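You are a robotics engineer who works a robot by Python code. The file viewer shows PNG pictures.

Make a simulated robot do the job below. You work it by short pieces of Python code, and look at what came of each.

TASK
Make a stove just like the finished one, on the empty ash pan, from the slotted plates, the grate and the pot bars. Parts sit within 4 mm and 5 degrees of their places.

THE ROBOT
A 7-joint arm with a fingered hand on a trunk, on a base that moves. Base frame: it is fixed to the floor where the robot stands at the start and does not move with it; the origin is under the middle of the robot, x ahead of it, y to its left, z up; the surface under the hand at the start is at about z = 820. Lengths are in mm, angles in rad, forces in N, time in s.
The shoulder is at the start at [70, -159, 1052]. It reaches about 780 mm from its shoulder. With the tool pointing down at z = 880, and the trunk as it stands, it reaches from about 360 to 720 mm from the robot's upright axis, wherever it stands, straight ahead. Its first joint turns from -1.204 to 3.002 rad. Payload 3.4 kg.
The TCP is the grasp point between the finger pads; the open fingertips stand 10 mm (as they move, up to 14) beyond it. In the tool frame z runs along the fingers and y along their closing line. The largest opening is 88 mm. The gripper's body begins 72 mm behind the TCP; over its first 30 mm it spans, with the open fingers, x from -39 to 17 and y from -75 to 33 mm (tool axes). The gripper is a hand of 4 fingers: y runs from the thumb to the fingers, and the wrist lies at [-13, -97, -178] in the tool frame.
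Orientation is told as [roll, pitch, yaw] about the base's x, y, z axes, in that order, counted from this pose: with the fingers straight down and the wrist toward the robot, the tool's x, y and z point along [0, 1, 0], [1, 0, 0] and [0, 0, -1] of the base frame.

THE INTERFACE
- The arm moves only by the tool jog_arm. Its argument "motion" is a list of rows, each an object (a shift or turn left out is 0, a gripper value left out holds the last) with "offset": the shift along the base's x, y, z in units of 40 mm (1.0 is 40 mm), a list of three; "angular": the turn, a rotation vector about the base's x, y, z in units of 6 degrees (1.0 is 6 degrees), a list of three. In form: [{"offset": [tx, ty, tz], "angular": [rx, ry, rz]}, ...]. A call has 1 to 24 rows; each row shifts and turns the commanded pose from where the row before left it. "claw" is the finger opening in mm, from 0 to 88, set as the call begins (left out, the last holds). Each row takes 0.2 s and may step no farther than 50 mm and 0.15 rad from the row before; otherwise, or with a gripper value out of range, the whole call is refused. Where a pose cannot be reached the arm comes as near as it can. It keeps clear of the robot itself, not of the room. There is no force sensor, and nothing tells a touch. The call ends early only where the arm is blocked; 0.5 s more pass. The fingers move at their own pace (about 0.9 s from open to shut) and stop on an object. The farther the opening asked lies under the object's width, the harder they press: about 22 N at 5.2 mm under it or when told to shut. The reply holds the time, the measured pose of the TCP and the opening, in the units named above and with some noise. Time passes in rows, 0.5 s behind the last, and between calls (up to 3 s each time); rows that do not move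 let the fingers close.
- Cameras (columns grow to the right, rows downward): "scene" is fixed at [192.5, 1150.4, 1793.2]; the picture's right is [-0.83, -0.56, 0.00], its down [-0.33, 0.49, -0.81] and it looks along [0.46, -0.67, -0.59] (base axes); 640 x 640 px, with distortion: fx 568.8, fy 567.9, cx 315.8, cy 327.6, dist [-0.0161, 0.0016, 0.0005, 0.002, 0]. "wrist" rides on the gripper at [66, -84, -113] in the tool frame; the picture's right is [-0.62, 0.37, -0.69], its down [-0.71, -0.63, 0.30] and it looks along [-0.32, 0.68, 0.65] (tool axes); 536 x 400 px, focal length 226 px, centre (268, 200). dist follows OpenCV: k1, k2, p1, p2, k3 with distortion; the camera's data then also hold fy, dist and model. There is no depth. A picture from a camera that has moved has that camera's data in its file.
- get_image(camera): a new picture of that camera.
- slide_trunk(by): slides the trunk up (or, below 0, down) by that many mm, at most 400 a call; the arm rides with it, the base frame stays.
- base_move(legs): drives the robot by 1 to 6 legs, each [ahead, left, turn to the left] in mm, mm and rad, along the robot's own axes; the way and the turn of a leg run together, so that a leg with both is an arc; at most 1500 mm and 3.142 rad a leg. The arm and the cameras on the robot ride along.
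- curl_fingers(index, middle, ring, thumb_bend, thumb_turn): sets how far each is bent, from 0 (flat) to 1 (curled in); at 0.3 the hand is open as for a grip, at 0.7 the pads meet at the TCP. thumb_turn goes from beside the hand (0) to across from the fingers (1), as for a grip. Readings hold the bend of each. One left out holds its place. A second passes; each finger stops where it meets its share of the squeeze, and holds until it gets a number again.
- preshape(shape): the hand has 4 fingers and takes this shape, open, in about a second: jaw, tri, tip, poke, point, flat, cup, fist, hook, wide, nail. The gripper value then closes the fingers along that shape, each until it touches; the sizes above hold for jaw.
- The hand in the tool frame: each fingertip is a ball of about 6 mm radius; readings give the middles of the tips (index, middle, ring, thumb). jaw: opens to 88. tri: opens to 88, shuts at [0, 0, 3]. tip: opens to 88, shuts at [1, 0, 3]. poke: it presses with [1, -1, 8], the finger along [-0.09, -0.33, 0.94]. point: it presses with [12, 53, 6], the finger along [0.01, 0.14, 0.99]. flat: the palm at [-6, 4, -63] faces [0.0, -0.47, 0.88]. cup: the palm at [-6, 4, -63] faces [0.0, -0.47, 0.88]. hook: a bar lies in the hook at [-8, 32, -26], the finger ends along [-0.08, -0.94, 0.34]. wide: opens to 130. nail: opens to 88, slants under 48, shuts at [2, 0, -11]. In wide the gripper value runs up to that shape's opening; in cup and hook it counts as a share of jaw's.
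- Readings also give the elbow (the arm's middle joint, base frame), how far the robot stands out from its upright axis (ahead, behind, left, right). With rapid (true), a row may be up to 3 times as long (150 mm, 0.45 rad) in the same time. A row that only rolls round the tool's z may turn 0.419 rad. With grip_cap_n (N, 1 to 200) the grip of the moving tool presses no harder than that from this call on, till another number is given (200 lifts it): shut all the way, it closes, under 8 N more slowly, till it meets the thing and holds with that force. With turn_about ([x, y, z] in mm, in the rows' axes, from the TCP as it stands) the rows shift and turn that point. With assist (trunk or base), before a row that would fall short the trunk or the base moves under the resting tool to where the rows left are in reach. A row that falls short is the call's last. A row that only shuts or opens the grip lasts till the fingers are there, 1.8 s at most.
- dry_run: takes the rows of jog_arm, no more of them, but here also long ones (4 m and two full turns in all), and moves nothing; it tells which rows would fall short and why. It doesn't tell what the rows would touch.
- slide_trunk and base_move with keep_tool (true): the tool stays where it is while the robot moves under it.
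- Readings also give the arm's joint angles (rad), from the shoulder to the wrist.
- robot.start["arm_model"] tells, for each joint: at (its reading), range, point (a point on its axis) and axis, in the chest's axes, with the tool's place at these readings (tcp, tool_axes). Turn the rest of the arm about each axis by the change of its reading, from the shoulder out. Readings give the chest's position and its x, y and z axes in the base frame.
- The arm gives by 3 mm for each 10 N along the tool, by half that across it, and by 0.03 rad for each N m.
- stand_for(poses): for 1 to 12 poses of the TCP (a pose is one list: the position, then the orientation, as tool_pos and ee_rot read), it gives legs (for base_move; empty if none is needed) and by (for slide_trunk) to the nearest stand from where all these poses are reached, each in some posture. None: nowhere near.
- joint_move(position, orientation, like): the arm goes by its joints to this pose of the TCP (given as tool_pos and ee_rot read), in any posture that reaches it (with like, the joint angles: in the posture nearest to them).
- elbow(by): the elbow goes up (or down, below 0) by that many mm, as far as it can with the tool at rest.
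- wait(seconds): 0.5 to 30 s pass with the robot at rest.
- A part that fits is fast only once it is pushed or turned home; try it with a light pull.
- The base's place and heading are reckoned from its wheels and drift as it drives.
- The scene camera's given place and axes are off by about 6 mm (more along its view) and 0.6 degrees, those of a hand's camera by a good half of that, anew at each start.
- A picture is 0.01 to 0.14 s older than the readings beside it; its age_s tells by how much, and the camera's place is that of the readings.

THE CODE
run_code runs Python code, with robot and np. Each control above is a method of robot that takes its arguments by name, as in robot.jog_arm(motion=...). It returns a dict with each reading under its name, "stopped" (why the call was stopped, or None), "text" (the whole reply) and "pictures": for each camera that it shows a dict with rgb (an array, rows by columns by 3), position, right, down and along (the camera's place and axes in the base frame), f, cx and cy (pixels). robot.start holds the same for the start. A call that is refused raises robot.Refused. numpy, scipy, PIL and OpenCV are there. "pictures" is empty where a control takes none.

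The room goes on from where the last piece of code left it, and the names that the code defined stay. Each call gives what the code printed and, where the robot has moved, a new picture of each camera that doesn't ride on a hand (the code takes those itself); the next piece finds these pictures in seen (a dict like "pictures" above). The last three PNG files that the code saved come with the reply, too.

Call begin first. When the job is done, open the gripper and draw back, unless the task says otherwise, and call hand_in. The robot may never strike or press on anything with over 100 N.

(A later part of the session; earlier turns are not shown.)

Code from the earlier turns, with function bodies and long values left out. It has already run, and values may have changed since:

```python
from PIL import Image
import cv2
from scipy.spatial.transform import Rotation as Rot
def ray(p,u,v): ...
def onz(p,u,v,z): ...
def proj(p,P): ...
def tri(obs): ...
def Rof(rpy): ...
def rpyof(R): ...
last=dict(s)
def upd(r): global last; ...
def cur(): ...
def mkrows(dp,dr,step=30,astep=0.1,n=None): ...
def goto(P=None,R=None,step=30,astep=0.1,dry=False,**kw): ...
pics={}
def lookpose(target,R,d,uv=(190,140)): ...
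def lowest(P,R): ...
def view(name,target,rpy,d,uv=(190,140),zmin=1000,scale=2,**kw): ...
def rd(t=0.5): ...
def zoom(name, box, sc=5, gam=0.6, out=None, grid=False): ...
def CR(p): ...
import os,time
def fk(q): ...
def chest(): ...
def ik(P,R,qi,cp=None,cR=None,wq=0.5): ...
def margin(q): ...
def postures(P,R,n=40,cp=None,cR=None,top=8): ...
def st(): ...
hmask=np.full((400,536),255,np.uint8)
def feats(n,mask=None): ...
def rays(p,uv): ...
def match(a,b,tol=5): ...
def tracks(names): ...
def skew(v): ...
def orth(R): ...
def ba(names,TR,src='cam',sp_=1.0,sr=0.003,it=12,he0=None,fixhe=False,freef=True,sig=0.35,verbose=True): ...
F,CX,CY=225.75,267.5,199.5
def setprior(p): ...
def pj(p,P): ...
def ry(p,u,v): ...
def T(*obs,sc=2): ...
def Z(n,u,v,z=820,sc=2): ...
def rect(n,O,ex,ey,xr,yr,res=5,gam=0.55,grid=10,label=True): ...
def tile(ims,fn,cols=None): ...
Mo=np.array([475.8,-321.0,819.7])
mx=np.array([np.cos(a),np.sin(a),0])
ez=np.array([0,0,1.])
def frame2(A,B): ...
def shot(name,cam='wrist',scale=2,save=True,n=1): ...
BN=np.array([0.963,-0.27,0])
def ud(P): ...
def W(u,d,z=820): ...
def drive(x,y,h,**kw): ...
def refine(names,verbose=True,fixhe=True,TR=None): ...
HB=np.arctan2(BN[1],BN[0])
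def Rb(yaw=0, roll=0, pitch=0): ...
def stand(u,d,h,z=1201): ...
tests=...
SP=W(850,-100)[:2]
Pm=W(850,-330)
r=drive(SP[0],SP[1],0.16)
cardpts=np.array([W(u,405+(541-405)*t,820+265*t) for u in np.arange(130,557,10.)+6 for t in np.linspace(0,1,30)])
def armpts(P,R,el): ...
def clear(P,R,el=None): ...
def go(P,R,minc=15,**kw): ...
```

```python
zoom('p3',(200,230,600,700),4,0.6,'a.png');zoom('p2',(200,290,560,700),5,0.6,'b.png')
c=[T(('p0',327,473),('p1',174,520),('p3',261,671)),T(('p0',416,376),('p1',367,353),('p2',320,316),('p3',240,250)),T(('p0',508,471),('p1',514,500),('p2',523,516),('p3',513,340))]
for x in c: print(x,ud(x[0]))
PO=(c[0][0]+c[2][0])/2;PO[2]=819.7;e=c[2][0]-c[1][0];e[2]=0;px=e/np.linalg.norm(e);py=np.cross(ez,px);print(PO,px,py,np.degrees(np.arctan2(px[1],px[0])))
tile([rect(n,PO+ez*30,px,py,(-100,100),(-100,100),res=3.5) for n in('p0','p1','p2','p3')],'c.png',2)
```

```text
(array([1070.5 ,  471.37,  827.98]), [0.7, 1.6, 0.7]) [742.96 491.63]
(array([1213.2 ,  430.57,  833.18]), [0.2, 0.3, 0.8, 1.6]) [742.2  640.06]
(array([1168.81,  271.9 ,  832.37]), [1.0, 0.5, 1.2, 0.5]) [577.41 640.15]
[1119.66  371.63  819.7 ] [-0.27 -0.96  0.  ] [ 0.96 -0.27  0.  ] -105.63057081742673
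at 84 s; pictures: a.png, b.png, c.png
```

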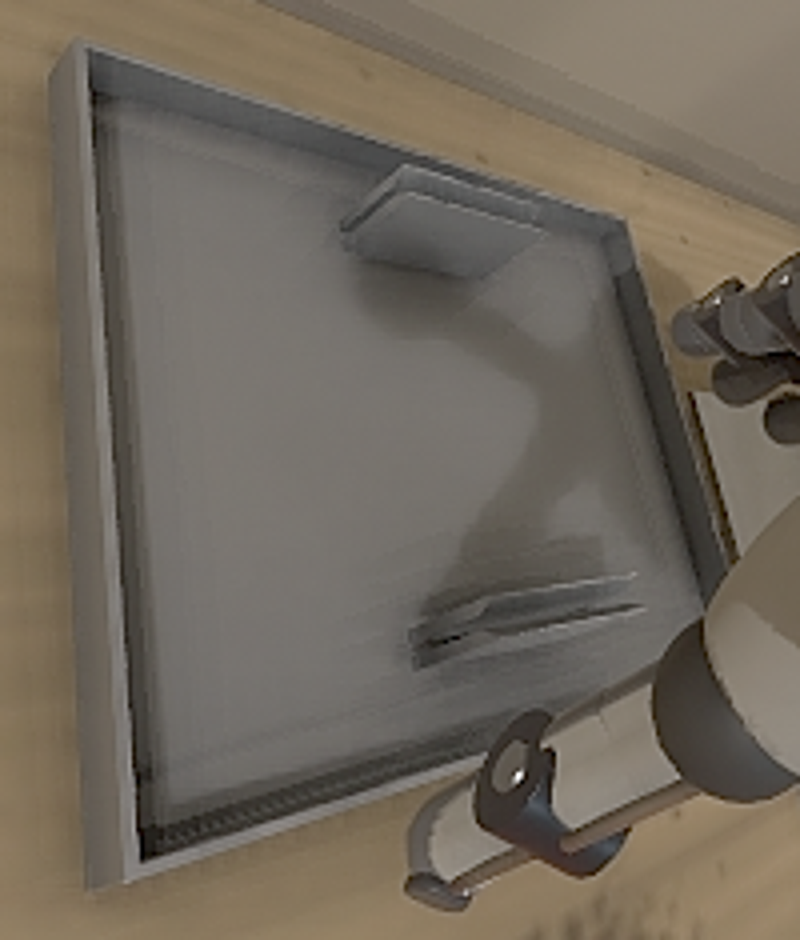

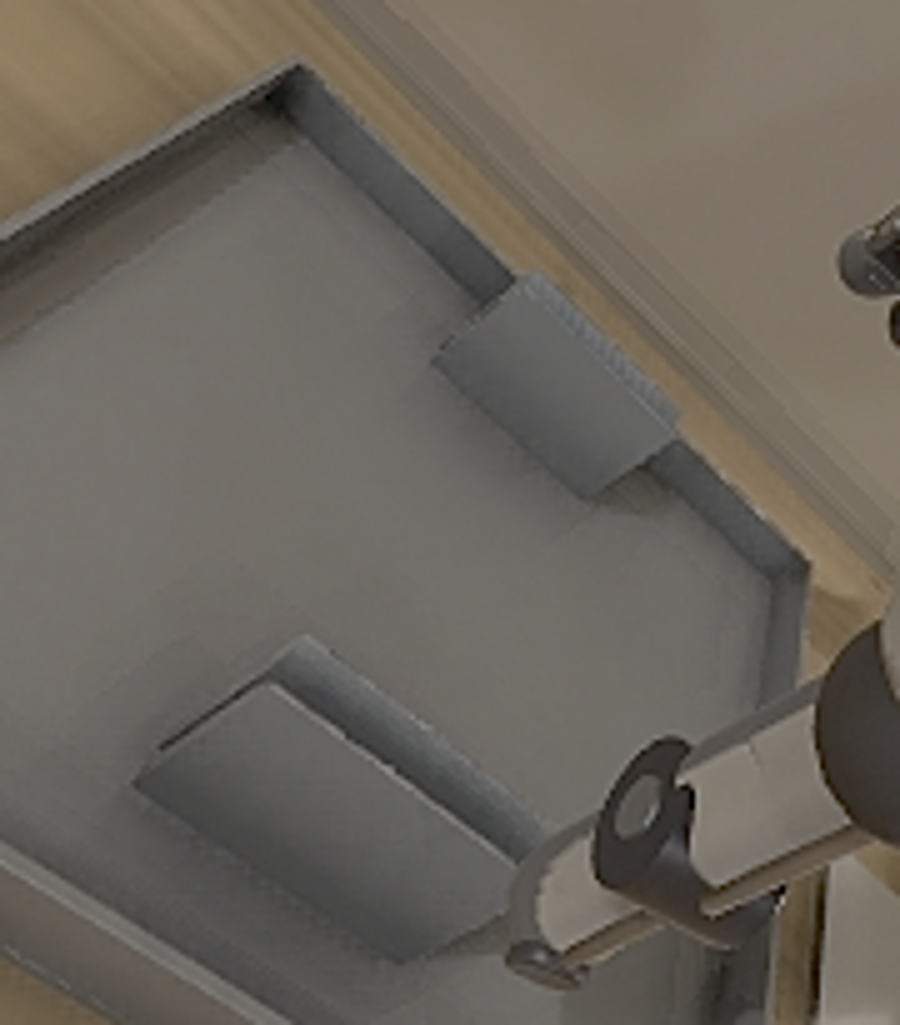

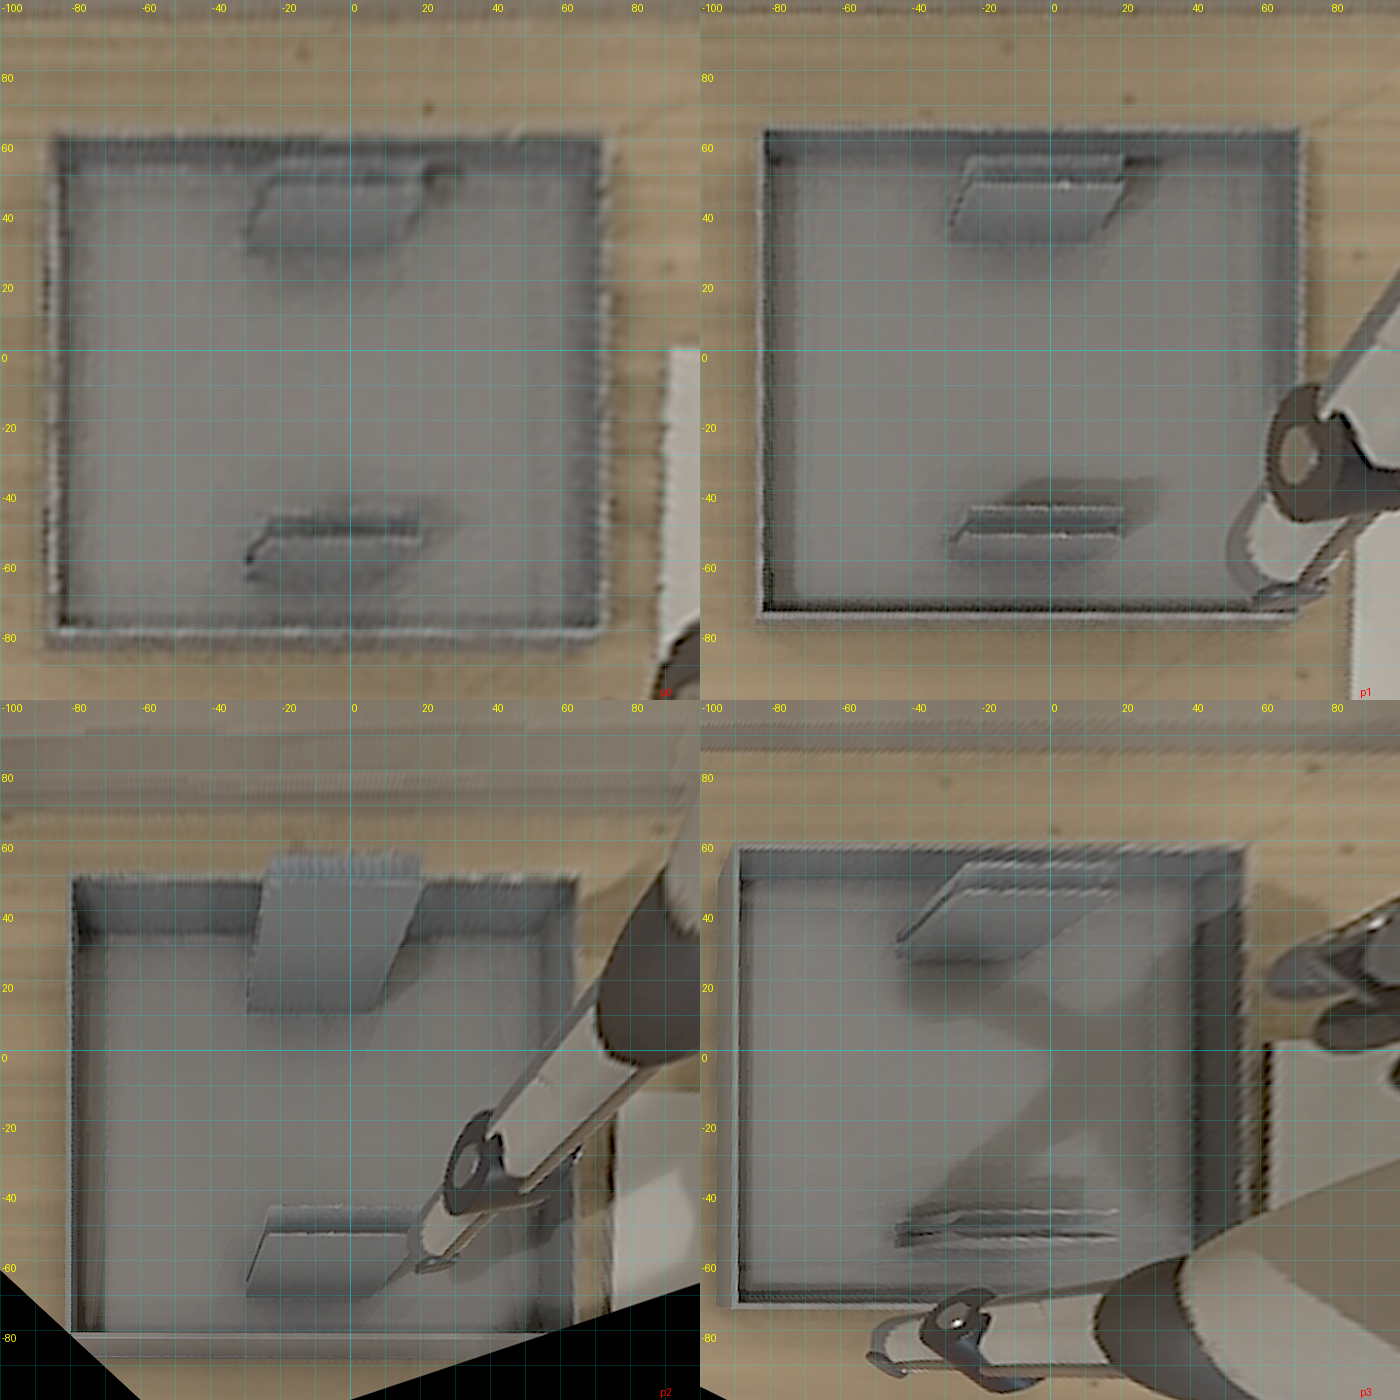

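```python
from scipy.ndimage import gaussian_filter1d, map_coordinates
D=dict(t=3.0,sw=4.2,cm=2.5,cd=4.0,cc=5.0,FBw=80.,FBh=138.,FBs=62.,FBsd=60.,nd=10.,Sw=68.,Sh=120.,Ss=50.,Ssd=60.,
       Lw=80.,Uw=68.,Bh=32.,Bn=6.,Bc=16.,Pw=83.,Pd=75.,Ph=12.,Pt=2.,Pf=2.,Cw=22.,Ch=30.,Co=4.0,Ci=2.0,Cy=50.,winw=35.,win0=54.,win1=104.,Gw=56.5,Gd=45.5,Gt=3.,Kr=6.,Kh=22.)
def prism(loops,fn,a,b):
    V=[];E=[];Fs=[];ca=[];cb=[]
    for L in loops:
        k=len(V);n=len(L);V+=[fn(p,a) for p in L]+[fn(p,b) for p in L]
        ca.append(list(range(k,k+n)));cb.append(list(range(k+n,k+2*n)))
        for i in range(n):
            j=(i+1)%n;E+=[(k+i,k+j),(k+n+i,k+n+j),(k+i,k+n+i)];Fs.append([[k+i,k+j,k+n+j,k+n+i]])
    return np.array(V,float),E,Fs+[ca,cb]
def merge(ms):
    V=[];E=[];Fs=[];k=0
    for v,e,f in ms:
        V.append(v);E+=[(a+k,b+k) for a,b in e];Fs+=[[[i+k for i in L] for L in ff] for ff in f];k+=len(v)
    return np.concatenate(V),E,Fs
def plateloop(d,w,h,top,bot,cb=0.01):
    s_=d['sw']/2;cm,cd,cc=d['cm'],d['cd'],d['cc']
    L=[(-w,cb),(-w+cb,0)]
    for x,dep in sorted(bot): L+=[(x-s_-cm,0),(x-s_,cd),(x-s_,dep),(x+s_,dep),(x+s_,cd),(x+s_+cm,0)]
    L+=[(w-cb,0),(w,cb),(w,h-cc),(w-cc,h)]
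    for x,dep in sorted(top)[::-1]: L+=[(x+s_+cm,h),(x+s_,h-cd),(x+s_,h-dep),(x-s_,h-dep),(x-s_,h-cd),(x-s_-cm,h)]
    return L+[(-w+cc,h),(-w,h-cc)]
xz=lambda p,t:(p[0],t,p[1]);xy=lambda p,t:(p[0],p[1],t);yz=lambda p,t:(t,p[0],p[1])
def rc(x0,x1,y0,y1): return [(x0,y0),(x1,y0),(x1,y1),(x0,y1)]
def mesh(kind,d=None):
    d=d or D;t=d['t']/2
    if kind in('back','front'):
        L=[plateloop(d,d['FBw'],d['FBh'],[(-d['FBs'],d['FBsd']),(0,d['nd']),(d['FBs'],d['FBsd'])],[])]
        if kind=='front': L.append(rc(-d['winw'],d['winw'],d['win0'],d['win1']))
        return prism(L,xz,-t,t)
    if kind=='side': return prism([plateloop(d,d['Sw'],d['Sh'],[(0,d['nd'])],[(-d['Ss'],d['Ssd']),(d['Ss'],d['Ssd'])],d.get('Scb',4))],xz,-t,t)
    if kind=='lbar': return prism([plateloop(d,d['Lw'],d['Bh'],[(0,d['Bc'])],[(-d['FBs'],d['Bn']),(d['FBs'],d['Bn'])],d.get('Bcb',4))],xz,-t,t)
    if kind=='ubar': return prism([plateloop(d,d['Uw'],d['Bh'],[],[(-d['Ss'],d['Bn']),(0,d['Bc']),(d['Ss'],d['Bn'])],d.get('Bcb',4))],xz,-t,t)
    if kind=='grate':
        an=np.arange(12)*np.pi/6
        return merge([prism([rc(-d['Gw'],d['Gw'],-d['Gd'],d['Gd'])],xy,0,d['Gt']),prism([list(zip(d['Kr']*np.cos(an),d['Kr']*np.sin(an)))],xy,d['Gt'],d['Kh'])])
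    if kind=='pan':
        w,dd,pt=d['Pw'],d['Pd'],d['Pt']
        ms=[prism([rc(-w,w,-dd,dd),rc(-w+pt,w-pt,-dd+pt,dd-pt)],xy,0,d['Ph']),prism([rc(-w+pt,w-pt,-dd+pt,dd-pt)],xy,0,d['Pf'])]
        for y in(-d['Cy'],d['Cy']):
            for sg in(-1,1): ms.append(prism([[(y+sg*d['Ci'],d['Pf']),(y+sg*d['Co'],d['Pf']),(y+sg*d['Co'],d['Ch']),(y+sg*(d['Co']-0.4),d['Ch']),(y+sg*d['Ci'],d['Ch']-5)]],yz,-d['Cw'],d['Cw']))
        return merge(ms)
SS=4
def render(p,objs,d=None):
    ID=np.zeros((400*SS,536*SS),np.int32);IZ=np.zeros(ID.shape,np.float32);k=0
    for kind,R,t in objs:
        V,E,Fs=mesh(kind,d);c=(V@R.T+t-p['C'])@p['R']
        uv=(np.c_[CX+F*c[:,0]/np.maximum(c[:,2],5),CY+F*c[:,1]/np.maximum(c[:,2],5)]+0.5)*SS-0.5
        for f in Fs:
            k+=1;L=f[0]
            if c[L,2].min()<10: continue
            n=np.cross(c[L]-c[L[0]],np.roll(c[L],-1,0)-c[L[0]]).sum(0);dn=n@c[L[0]]
            if np.linalg.norm(n)<0.5 or abs(dn)<1e-6: continue
            x0,y0=np.maximum(np.floor(uv[L].min(0)).astype(int),0);x1,y1=np.minimum(np.ceil(uv[L].max(0)).astype(int)+1,ID.shape[::-1])
            if x1<=x0 or y1<=y0: continue
            m=np.zeros((y1-y0,x1-x0),np.uint8);cv2.fillPoly(m,[np.round((uv[l]-[x0,y0])*16).astype(np.int32) for l in f],1,shift=4)
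            yy,xx=np.nonzero(m);X=xx+x0;Y=yy+y0
            # exact inside test to undo the half-pixel growth of fillPoly
            bd=np.nonzero(cv2.erode(m,np.ones((3,3),np.uint8),borderValue=0)[yy,xx]==0)[0];ins=np.zeros(len(bd),bool);xb=X[bd];yb=Y[bd]
            for l in f:
                a=uv[l];b=np.roll(a,-1,0)
                cr=((a[:,1,None]>yb)!=(b[:,1,None]>yb))&(xb<(b[:,0]-a[:,0])[:,None]*(yb-a[:,1,None])/(b[:,1]-a[:,1]+1e-12)[:,None]+a[:,0,None]);ins^=cr.sum(0)%2==1
            keep=np.ones(len(X),bool);keep[bd[~ins]]=False;X=X[keep];Y=Y[keep]
            iz=(n[0]*((X+.5)/SS-.5-CX)/F+n[1]*((Y+.5)/SS-.5-CY)/F+n[2])/dn
            ok=iz>IZ[Y,X];IZ[Y[ok],X[ok]]=iz[ok];ID[Y[ok],X[ok]]=k
    return ID,IZ
def samples(p,objs,act,d=None,rng_=3,seg=7,mask=None):
    ID,IZ=render(p,objs,d);img=np.sqrt(p['rgb'].astype(np.float32)/255)*160;mask=p.get('mask',hmask) if mask is None else mask
    out=[];hw=3.5;xs=np.arange(-hw,hw+.01,0.25);ds=np.arange(-rng_,rng_+.01,0.25);xl=np.arange(-hw-3,hw+3.01,0.25);xi=np.arange(-hw-rng_,hw+rng_+.01,0.25)
    for oi in act:
        kind,R,t=objs[oi];V,E,Fs=mesh(kind,d);Vw=V@R.T+t;cz=((Vw-p['C'])@p['R'])[:,2];uv=pj(p,Vw)
        for a,b in E:
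            if min(cz[a],cz[b])<15: continue
            L=np.linalg.norm(uv[b]-uv[a]);n=int((L-2)/seg)
            if n<1: continue
            tg=(uv[b]-uv[a])/L;nr=np.array([-tg[1],tg[0]])
            for s2 in (np.arange(n)+.5)*(L-2)/n/L+1/L:
                tt=s2*cz[a]/(s2*cz[a]+(1-s2)*cz[b]);q=uv[a]+(uv[b]-uv[a])*s2;z=cz[a]+(cz[b]-cz[a])*tt
                if not(8<q[0]<527 and 8<q[1]<391): continue
                g=np.round(q+np.array([-5,0,5])[:,None]*nr).astype(int)
                if mask[g[:,1],g[:,0]].min()==0: continue
                g=np.round((q+xl[:,None]*nr+.5)*SS-.5).astype(int);lab=ID[g[:,1],g[:,0]];iz=IZ[g[:,1],g[:,0]];m=len(xl)//2
                if len(set(lab[m-1:m+2]))<2 or np.abs(1/np.maximum(iz[m-1:m+2],1e-6)-z).min()>2.0 or 1/max(iz[m-1:m+2].max(),1e-6)<z-4: continue
                run=np.r_[0,np.cumsum(lab[1:]!=lab[:-1])];A=(run[:,None]==np.arange(run[-1]+1)).astype(float)
                A=(1.6*gaussian_filter1d(A,2.2,axis=0,mode='nearest')-0.6*gaussian_filter1d(A,4.6,axis=0,mode='nearest'))[12:-12]
                G=q+xi[:,None,None]*nr+np.linspace(-seg/2.5,seg/2.5,7)[None,:,None]*tg
                pr=cv2.remap(img,G[...,0].astype(np.float32),G[...,1].astype(np.float32),cv2.INTER_CUBIC,borderMode=cv2.BORDER_REPLICATE).mean(1)
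                Y=np.lib.stride_tricks.sliding_window_view(pr,len(xs),axis=0);Y=Y-Y.mean(2,keepdims=True)
                Hh=A@np.linalg.solve(A.T@A+0.15*np.eye(A.shape[1]),A.T);res=((Y-Y@Hh)**2).sum((1,2));tot=(Y**2).sum((1,2))
                sc_=(res+0.02*tot+40)/(tot+40);j=int(np.argmin(sc_+0.002*ds**2))
                if j==0 or j==len(ds)-1 or sc_[j]>0.6: continue
                j0=max(j-2,1);j=j0+int(np.argmin(res[j0:min(j+3,len(ds)-1)]));cu=res[j-1]-2*res[j]+res[j+1]
                if cu<=0 or abs(res[j-1]-res[j+1])>2*cu: continue
                dl=ds[j]+0.25*0.5*(res[j-1]-res[j+1])/cu;sg=np.sqrt(0.12**2+(res[j]/8+3)/(cu/2/0.0625))
                out.append((oi,a,b,tt,nr[0],nr[1],nr@q+dl,sg))
    return np.array(out).reshape(-1,8)
def applyx(o,x):
    kind,R,t=o;return (kind,R@Rot.from_rotvec(x[3:6]).as_matrix(),t+R@x[:3])
def fit(ns,objs,free,dims=(),ranges=(4,2,1.25),camfree=True,act=None,verbose=True,seg=7,d=None,csig=(0.5,0.0013)):
    # objs: dict name->(kind,R,t); free: dict name->6 prior sigmas (own frame, mm & deg)
    keys=list(objs);fk_=list(free);d=dict(d or D);act=[keys.index(k) for k in(act or fk_)]
    nf=len(fk_);x=np.zeros(6*nf+len(dims)+(6*len(ns) if camfree else 0))
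    sg=np.concatenate([np.array(free[k],float)*[1,1,1,.01745,.01745,.01745] for k in fk_]+[[3.]*len(dims)]+([[csig[0]]*3+[csig[1]]*3]*len(ns) if camfree else []))
    def build(x):
        O=[applyx(objs[k],x[6*fk_.index(k):][:6]) if k in free else objs[k] for k in keys]
        dd=dict(d);[dd.__setitem__(k,d[k]+x[6*nf+i]) for i,k in enumerate(dims)]
        cs=[]
        for i,n in enumerate(ns):
            p=dict(pics[n] if isinstance(n,str) else n)
            if camfree: c=x[6*nf+len(dims)+6*i:][:6];p['C']=p['C']+c[:3];p['R']=p['R']@Rot.from_rotvec(c[3:]).as_matrix()
            cs.append(p)
        return O,dd,cs
    for rg in ranges:
        O,dd,cs=build(x);Sm=[samples(p,O,act,dd,rg,seg) for p in cs];Vc={i:mesh(O[i][0],dd)[0] for i in act}
        def res(x):
            O,dd,cs=build(x);Vs={i:(mesh(O[i][0],dd)[0] if dims else Vc[i])@O[i][1].T+O[i][2] for i in act};r=[]
            for p,S in zip(cs,Sm):
                P=np.zeros((len(S),3))
                for i in act:
                    m=S[:,0]==i;P[m]=Vs[i][S[m,1].astype(int)]*(1-S[m,3:4])+Vs[i][S[m,2].astype(int)]*S[m,3:4]
                r.append((pj(p,P)*S[:,4:6]).sum(1)-S[:,6])
            return np.concatenate(r)
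        sig=np.concatenate([S[:,7] for S in Sm])
        for it in range(8):
            r=res(x)
            if it%4==0: J=np.stack([(res(x+np.eye(len(x))[i]*1e-4)-r)/1e-4 for i in range(len(x))],1)
            c=max(0.4,rg*0.6**it*0.7);w=1/(1+(r/c)**2)**2/(sig**2+0.15**2)/2
            H=(J*w[:,None]).T@J+np.diag(1/sg**2);x=x-np.linalg.solve(H,J.T@(w*r)+x/sg**2)
    O,dd,cs=build(x);r=res(x);sd=np.sqrt(np.diag(np.linalg.inv(H)));k6=np.array([1,1,1,57.3,57.3,57.3])
    if verbose:
        print('n',[len(S) for S in Sm],'med',np.median(abs(r)).round(2),'inl',(abs(r)<0.5).mean().round(2))
        for i,k in enumerate(fk_): print('  ',k,'d',x[6*i:6*i+6]*k6,'sd',sd[6*i:6*i+6]*k6)
        if dims: print('  ',{k:(round(float(dd[k]),2),round(float(sd[6*nf+i]),2)) for i,k in enumerate(dims)})
    return dict(zip(keys,O)),dd,cs
def overlay(p,objs,d=None,box=None,sc=4,gam=0.6,pad=12,col=(255,0,0)):
    if isinstance(p,str): p=pics[p]
    ID,IZ=render(p,list(objs.values()),d)
    if box is None:
        ys,xs=np.nonzero(ID);box=(max(xs.min()//SS-pad,0),max(ys.min()//SS-pad,0),min(xs.max()//SS+pad,536),min(ys.max()//SS+pad,400))
    a=((p['rgb']/255.)**gam*255).astype(np.uint8);a=cv2.resize(a,None,fx=SS,fy=SS,interpolation=cv2.INTER_CUBIC)
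    e=(ID!=np.roll(ID,1,0))|(ID!=np.roll(ID,1,1));Y,X=np.indices(e.shape);e&=((X//5+Y//7)%3==0)
    a[e]=col;im=Image.fromarray(a).crop([int(b*SS) for b in box])
    return im if sc==SS else im.resize((int(im.width*sc/SS),int(im.height*sc/SS)),Image.LANCZOS)
def Rz(a): return Rot.from_euler('z',a,degrees=True).as_matrix()
t0=time.time()
objs=dict(pan=('pan',Rz(-105.6),PO+px*-1.5+py*1.5))
O,dd,cs=fit(['p0','p1','p2','p3'],objs,dict(pan=[3,3,0.7,0.1,0.1,2]),dims=('Pw','Pd','Ph','Pt','Pf','Cw','Ch','Cy','Co'),ranges=(4,3,2,1.25));print(time.time()-t0,O)
tile([overlay(c,O,dd,sc=3) for c in cs[2:]],'a.png')
```

```text
n [100, 173, 310, 252] med 0.13 inl 0.91
   pan d [ 0.44 -1.09  0.07  0.03  0.01 -0.18] sd [0.37 0.4  0.47 0.06 0.06 0.05]
   {'Pw': (82.93, 0.17), 'Pd': (74.91, 0.16), 'Ph': (13.73, 0.12), 'Pt': (1.85, 0.03), 'Pf': (1.65, 0.15), 'Cw': (21.99, 0.1), 'Ch': (29.83, 0.15), 'Cy': (50.0, 0.11), 'Co': (4.06, 0.03)}
5.474503993988037 {'pan': ('pan', array([[-0.27,  0.96, -0.  ],
       [-0.96, -0.27, -0.  ],
       [-0.  ,  0.  ,  1.  ]]), array([1120.34,  372.54,  819.77]))}
at 84 s; pictures: a.png
```

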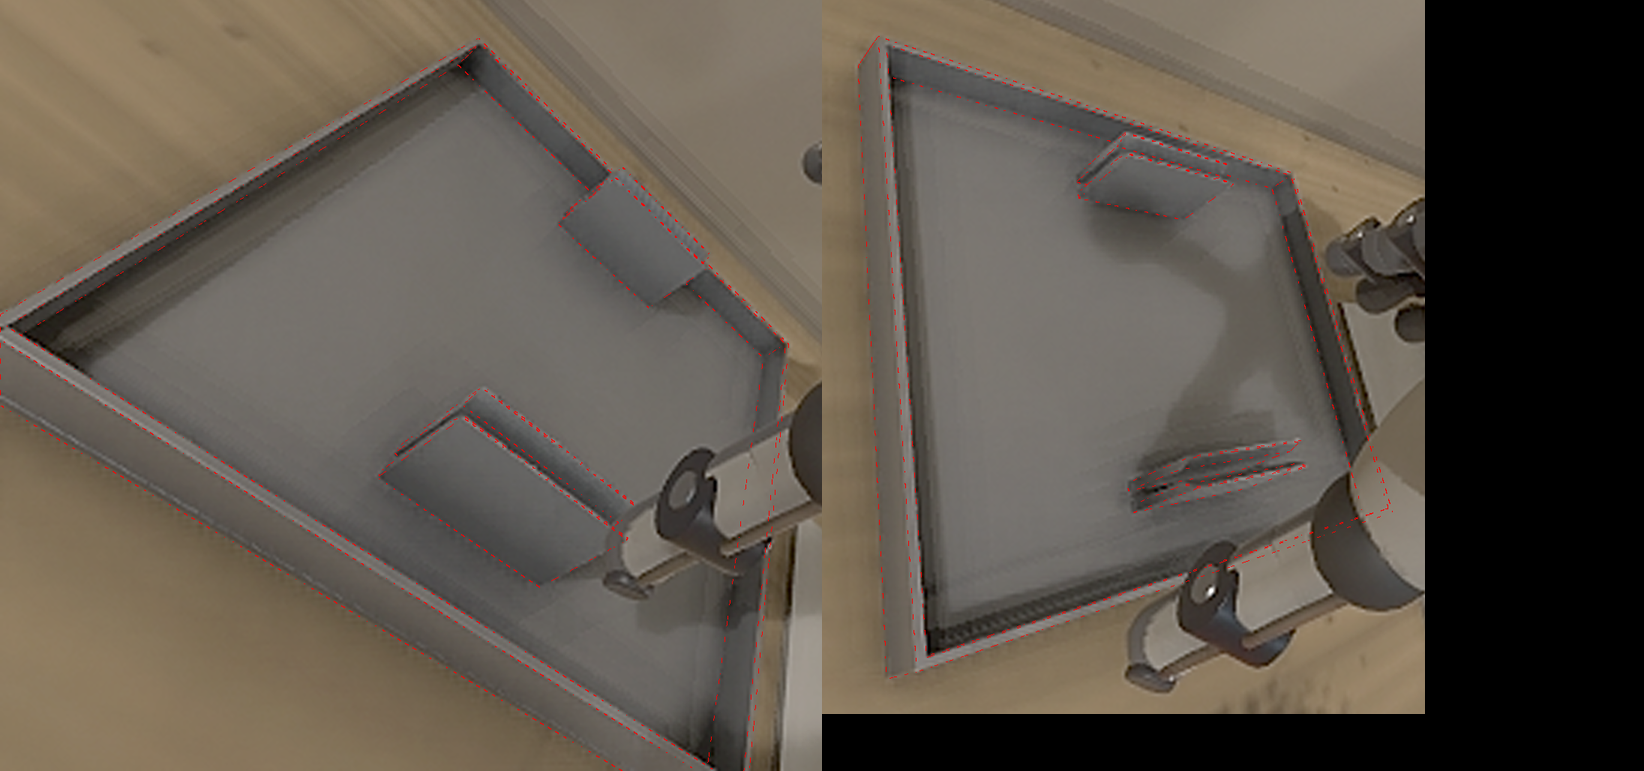

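```python
D.update(Ph=14,Pt=2,Pf=2)
PAN=O['pan']
def stove(R,t,d=None,zg=30):
    d=d or D;top=d['Pf']+d['FBh'];zb=top-d['nd']-d['Bn'];f=lambda k,a,p:(k,R@Rz(a),t+R@np.array(p,float))
    zs=top-d['FBsd']-d['Ssd']
    return dict(pan=f('pan',0,[0,0,0]),back=f('back',0,[0,-50,2]),front=f('front',0,[0,50,2]),sideA=f('side',90,[-d['FBs'],0,zs]),sideB=f('side',90,[d['FBs'],0,zs]),lbar=f('lbar',0,[0,0,zb]),ubar=f('ubar',90,[0,0,zb]),grate=f('grate',0,[0,0,zg]))
M=stove(Rz(-41.7),Mo+mx*-0.7)
pl=[1.5,1.5,1.5,1,0.3,0.5]
free=dict(pan=[2,2,.3,.1,.1,1],back=pl,front=pl,sideA=pl,sideB=pl,lbar=pl,ubar=pl)
t0=time.time()
M,dd,cs=fit(['s2','s3','s4','s5','s7','r1','r2'],M,free,dims=('FBw','FBh','Sw','Sh','Lw','Uw','Bh','t','winw','win0','win1','cc'),ranges=(4,2.5,1.5));print(time.time()-t0)
def rel(o,ref):
    return ref[1].T@(o[2]-ref[2]),Rot.from_matrix(ref[1].T@o[1]).as_euler('xyz',degrees=True)
for k in M: print(k,*rel(M[k],M['pan']))
tile([overlay(c,M,dd,sc=3) for c in cs[0:4]],'a.png',2)
```

```text
n [377, 411, 392, 424, 449, 212, 280] med 0.12 inl 0.89
   pan d [0.41 0.49 0.02 0.03 0.03 0.35] sd [0.23 0.23 0.19 0.07 0.07 0.04]
   back d [ 0.57  0.59  1.04 -0.01  0.03  0.3 ] sd [0.25 0.24 0.36 0.05 0.06 0.04]
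   front d [-0.07  0.31  0.96 -0.02 -0.01  0.24] sd [0.25 0.24 0.37 0.05 0.06 0.04]
   sideA d [ 0.09 -0.6   5.76 -0.12  0.02  0.33] sd [0.23 0.23 0.35 0.05 0.06 0.04]
   sideB d [ 0.84 -0.14  5.72  0.07 -0.05  0.37] sd [0.26 0.27 0.37 0.09 0.09 0.07]
   lbar d [-0.06  0.46  2.26  0.29  0.1   0.25] sd [0.28 0.2  0.2  0.07 0.08 0.04]
   ubar d [ 0.44 -0.27  2.02 -0.03 -0.03  0.36] sd [0.22 0.21 0.21 0.14 0.09 0.05]
   {'FBw': (79.8, 0.08), 'FBh': (138.91, 0.33), 'Sw': (67.82, 0.05), 'Sh': (116.29, 0.32), 'Lw': (77.68, 0.21), 'Uw': (65.78, 0.1), 'Bh': (31.84, 0.1), 't': (2.3, 0.02), 'winw': (33.99, 0.14), 'win0': (54.83, 0.36), 'win1': (105.67, 0.37), 'cc': (3.91, 0.34)}
14.269189596176147
pan [0. 0. 0.] [0. 0. 0.]
back [ -0.15 -49.91   3.05] [-0.05  0.   -0.05]
front [-0.18 49.82  2.91] [-0.06 -0.03 -0.11]
sideA [-61.83  -0.01  25.71] [-0.15  0.05 89.98]
sideB [61.72 -0.01 25.72] [ 0.05 -0.02 90.03]
lbar [ -0.53   0.04 126.24] [ 0.26  0.07 -0.1 ]
ubar [ -0.21   0.02 126.  ] [-0.06  0.   90.01]
grate [-0.43 -0.47 29.98] [-0.03 -0.03 -0.35]
at 84 s; pictures: a.png
```

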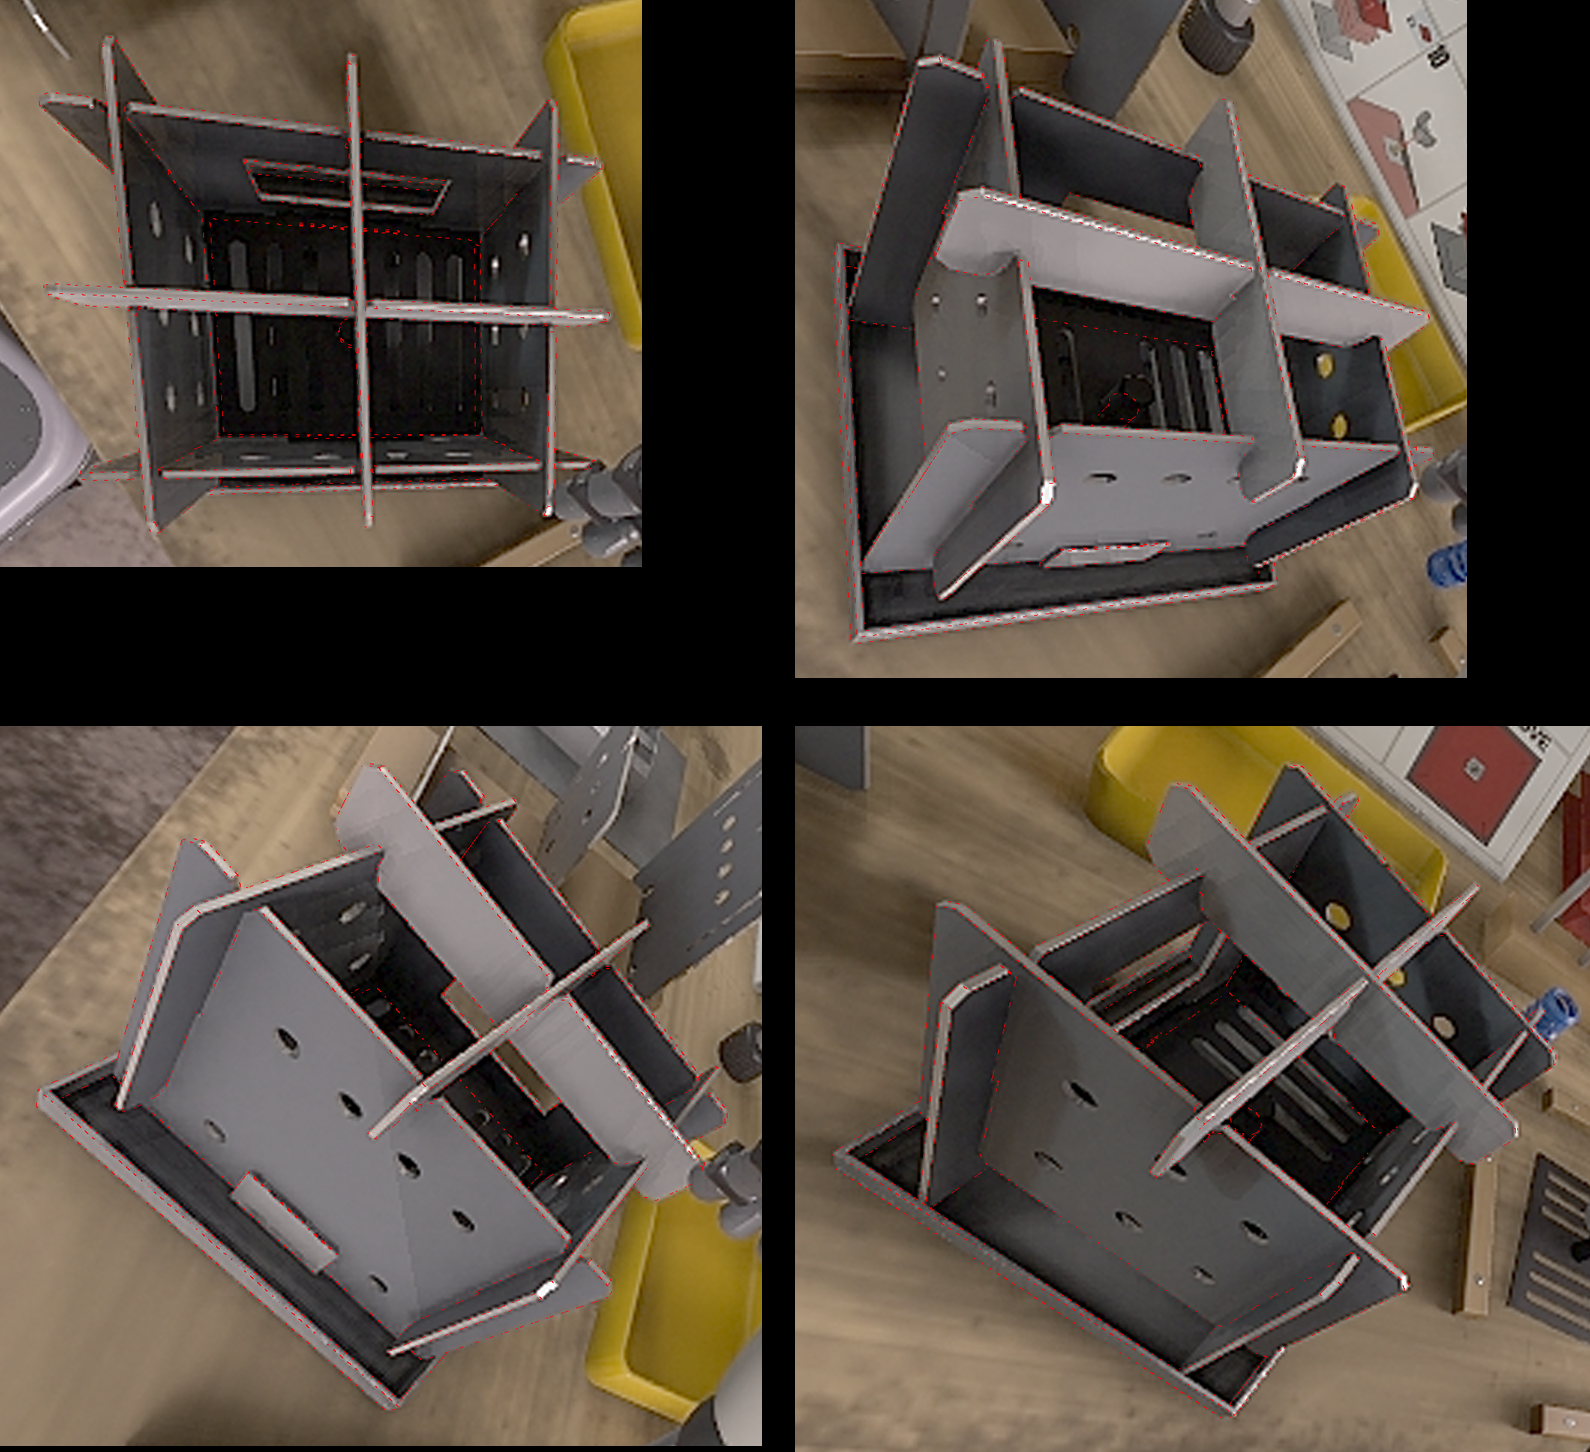

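```python
D.update(t=2.4,FBh=140,Sh=116,Lw=78,Uw=66,winw=34,win0=56,win1=106,cc=4,sw=3.8,FBsd=58,Ssd=58,nd=8,Bn=8)
Mp=M['pan']
G0=('grate',Rz(-24.8),np.array([433,-543,819.7]))
Gq,dd,cs=fit(['g2','g3','s1','s4','s5','s7'],dict(g=G0),dict(g=[3,3,.5,.1,.1,2]),dims=('Gw','Gd','Gt','Kr','Kh'),ranges=(4,2.5,1.5));G0=Gq['g'];print(G0)
ims=[rect(n,G0[2]+ez*3,G0[1][:,0],G0[1][:,1],(-70,70),(-60,60),res=4,gam=0.45) for n in('g2','g3')]
ims+=[rect(n,Mp[2]+ez*33,Mp[1][:,0],Mp[1][:,1],(-70,70),(-60,60),res=4,gam=0.35) for n in('s2','s3','s5','s7','r2','r3','s1')]
tile(ims,'a.png',3)
```

```text
n [60, 61, 30, 44, 27, 28] med 0.12 inl 0.96
   g d [ 4.2   0.08 -0.   -0.   -0.03  0.2 ] sd [0.37 0.33 0.42 0.09 0.09 0.08]
   {'Gw': (56.73, 0.13), 'Gd': (45.84, 0.1), 'Gt': (3.27, 0.24), 'Kr': (7.73, 0.48), 'Kh': (22.0, 3.0)}
('grate', array([[ 0.91,  0.42, -0.  ],
       [-0.42,  0.91,  0.  ],
       [ 0.  , -0.  ,  1.  ]]), array([ 436.85, -544.69,  819.7 ]))
at 84 s; pictures: a.png
```

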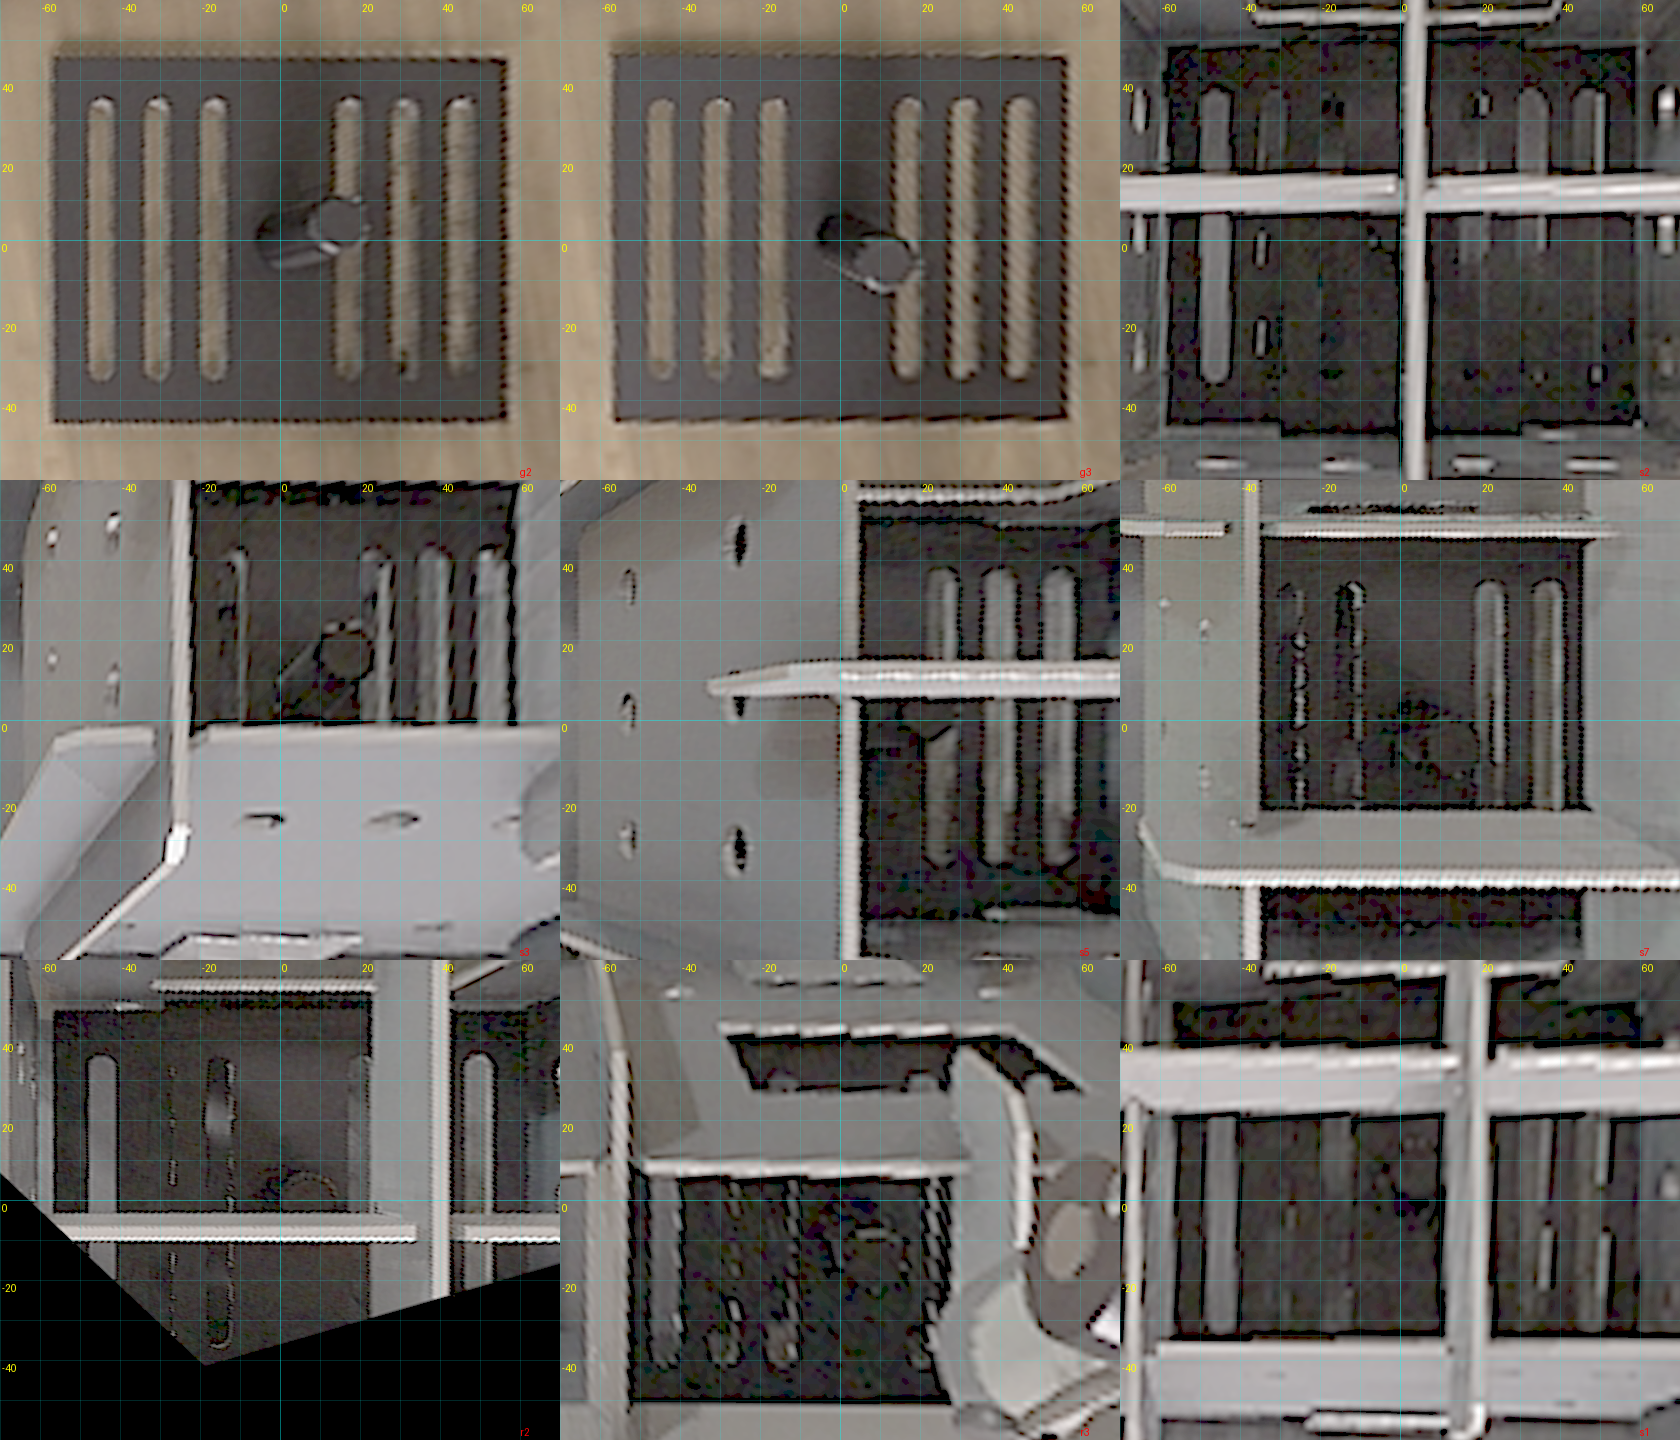

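```python
D.update(Gw=57,Gd=46,Gt=3,Kr=7)
go(W(720,480,1020),Rb(-20,0,0));st()
go(W(720,400,1150),Rb(0,0,0));st()
```

```text
at [1051.6  453.3 1019.8] [  0.06  -0.11 -35.81] err [ 1.8  -0.78  0.2 ] [0.02 0.13 0.15] gap 88.0
   clear {'card': 115, 'wall': 155, 'bench': 190} q [2.548, -0.023, -0.471, 2.033, 0.159, 0.021, 0.312]
q [2.548, -0.023, -0.471, 2.033, 0.159, 0.021, 0.312] elbow [800.5, 604.2, 1422.0] chest [531.8, 729.0, 1202.7] base [530.4, 728.6, 0.149]
at [ 980.3  471.4 1147.2] [  0.11   0.06 -16.33] err [-3.94  2.72  2.8 ] [-0.13 -0.02  0.67] gap 88.0
   clear {'card': 165, 'wall': 223, 'bench': 317} q [2.906, -0.323, -0.73, 2.232, -2.0, 0.522, 2.103]
q [2.906, -0.323, -0.73, 2.232, -2.0, 0.522, 2.103] elbow [694.1, 665.5, 1462.8] chest [531.7, 729.4, 1203.6] base [530.4, 728.6, 0.149]
at 88 s; pictures: scene
```

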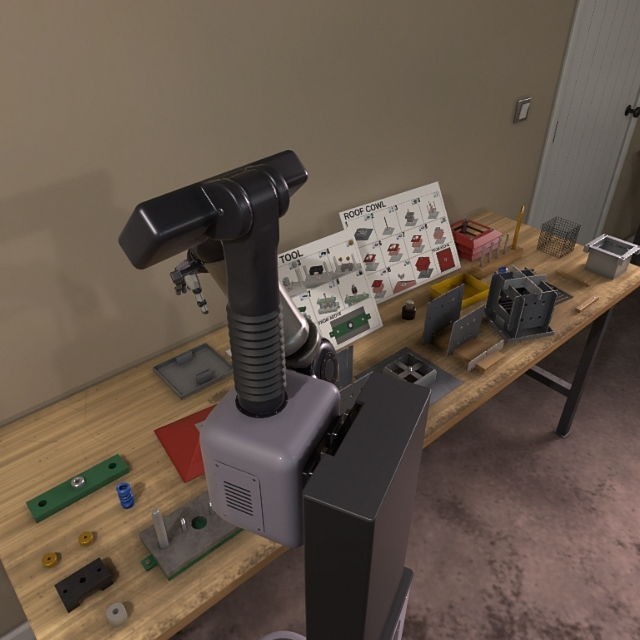

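```python
Pm=W(800,-400);drive(Pm[0],Pm[1],0.15)
QN=[2.0,1.3,1.3,2.0,-1.6,-1.25,0.5]
def local(x,y,z):
    bx,by,bh=last['robot x, y, heading'];return Rot.from_euler('z',bh).as_matrix()@np.array([x,y,z],float)+[bx,by,0]
P=local(470,-220,1150);rpy=[0,0,last['robot x, y, heading'][2]+0.2]
q,e,el=ik(P,Rof(rpy),QN);print(q,e,ud(P))
r=upd(robot.joint_move(position=list(P),orientation=rpy,like=list(map(float,q))));st()
print(ud([632.5,-133.3,0]),ud([554.7,-112.5,0]),ud([487.3,-92.8,0]))
for S in [(-150,-200,60),(-200,-150,75),(-100,-250,50),(-200,-250,60)]:
    cp,cR=stand(*S);print(S)
    for k,(P,R) in dict(g=(W(42,233,950),Rb(180)),hi=(W(42,233,1100),Rb(180))).items():
        q,e,el=ik(P,R,[1.8,1.0,1.14,1.46,-0.77,-1.17,-1.37],cp,cR);print('  ',k,q,round(e,1),round(margin(q),2),ud(el),el[2].round())
```

```text
q [2.906, -0.323, -0.73, 2.232, -2.0, 0.522, 2.105] elbow [398.1, 712.0, 1460.5] chest [232.2, 773.9, 1202.4] base [236.4, 773.2, 0.149]
tool [680.8, 512.5, 1147.2] [  0.23   0.11 -16.62]
[ 2.11  1.32  1.39  2.03 -1.62 -1.26  0.55] 0.00018739251057864952 [800.41 125.84]
q [2.204, 1.314, 1.295, 2.044, -1.606, -1.239, 0.557] elbow [447.5, 377.8, 1254.3] chest [233.9, 773.9, 1203.4] base [236.2, 773.2, 0.149]
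[ 42.41 233.09] [ 41.43 152.55] [42.2  82.33]
(-150, -200, 60)
   g [ 1.78  1.31  1.08  1.66 -0.9  -1.46 -1.89] 0.0 0.55 [-215.65  248.61] 1209.0
   hi [ 2.03  1.32  1.26  1.66 -0.8  -1.79 -1.65] 0.0 0.21 [-223.5   245.03] 1237.0
(-200, -150, 75)
   g [ 1.78  1.61  1.14  1.84 -0.98 -1.41 -1.72] 0.0 0.6 [-229.76  295.86] 1193.0
   hi [ 2.01  1.61  1.38  1.84 -0.85 -1.78 -1.43] 0.0 0.23 [-227.87  296.35] 1205.0
(-100, -250, 50)
   g [ 1.74  1.12  1.1   1.44 -0.87 -1.56 -2.08] 0.0 0.45 [-190.89  193.31] 1213.0
   hi [ 2.    1.13  1.23  1.44 -0.78 -1.87 -1.87] 0.0 0.13 [-200.74  187.1 ] 1253.0
(-200, -250, 60)
   g [ 1.7   1.06  1.12  1.25 -0.8  -1.54 -2.04] 0.0 0.46 [-196.57  201.68] 1210.0
   hi [ 1.98  1.07  1.21  1.25 -0.77 -1.84 -1.84] 0.0 0.16 [-206.39  197.29] 1255.0
at 95 s; pictures: scene
```

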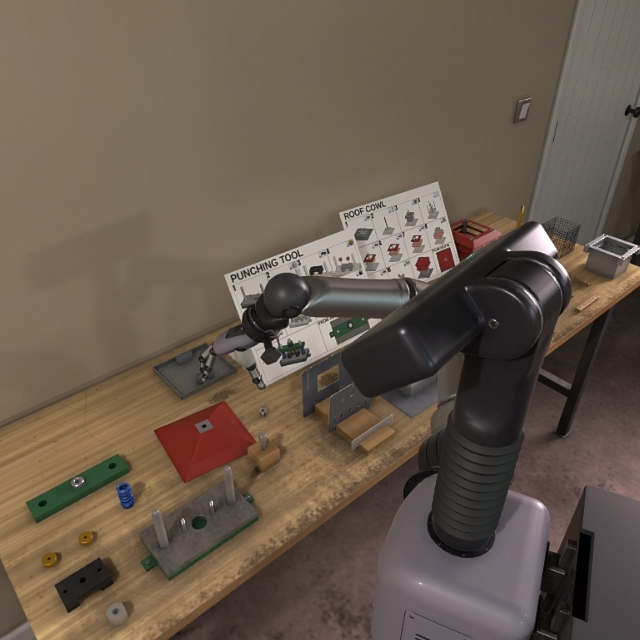

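```python
def driveb(u,d,h=None):
    P=W(u,d);return drive(P[0],P[1],last['robot x, y, heading'][2] if h is None else HB+np.radians(h))
driveb(-200,-400,60);driveb(-200,-210)
print(ud(last['tool_pos']))
cardpts=np.array([W(u,405+(541-405)*t,820+265*t) for u in np.arange(115,557,10.)+6 for t in np.linspace(0,1,30)]+[W(u,475+(614-475)*t,820+265*t) for u in np.arange(-320,85,10.) for t in np.linspace(0,1,30)])
go(W(60,240,1100),Rb(130));shot('b1')
go(W(60,260,1040),Rb(180));shot('b2');
```

```text
q [2.204, 1.314, 1.295, 2.042, -1.606, -1.239, 0.555] elbow [359.1, -379.0, 1254.6] chest [-41.5, -180.8, 1203.2] base [-44.9, -181.3, 0.769]
tool [451.7, -11.9, 1151.4] [ 0.17 -0.17 55.58]
q [2.204, 1.316, 1.295, 2.042, -1.606, -1.239, 0.555] elbow [551.0, -450.1, 1254.1] chest [151.0, -250.0, 1202.7] base [146.4, -247.5, 0.763]
tool [642.9, -79.8, 1150.3] [ 0.29 -0.11 55.41]
[ 96.74 228.66]
at [ 644.8 -117.3 1098.2] [  0.    -0.4  114.48] err [-0.72 -0.96  1.8 ] [-0.37 -0.17 -0.14] gap 88.0
   clear {'card': 254, 'wall': 337, 'bench': 268} q [2.056, 1.363, 1.248, 1.756, -0.951, -1.274, -0.892]
at [ 663.1 -125.3 1041.7] [ -0.17   0.11 164.38] err [ 0.24  1.64 -1.7 ] [-0.13  0.16 -0.04] gap 88.0
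   clear {'card': 186, 'wall': 294, 'bench': 212} q [1.847, 1.068, 1.232, 1.358, -0.803, -1.676, -1.831]
at 110 s; pictures: scene, b1.png, b2.png
```

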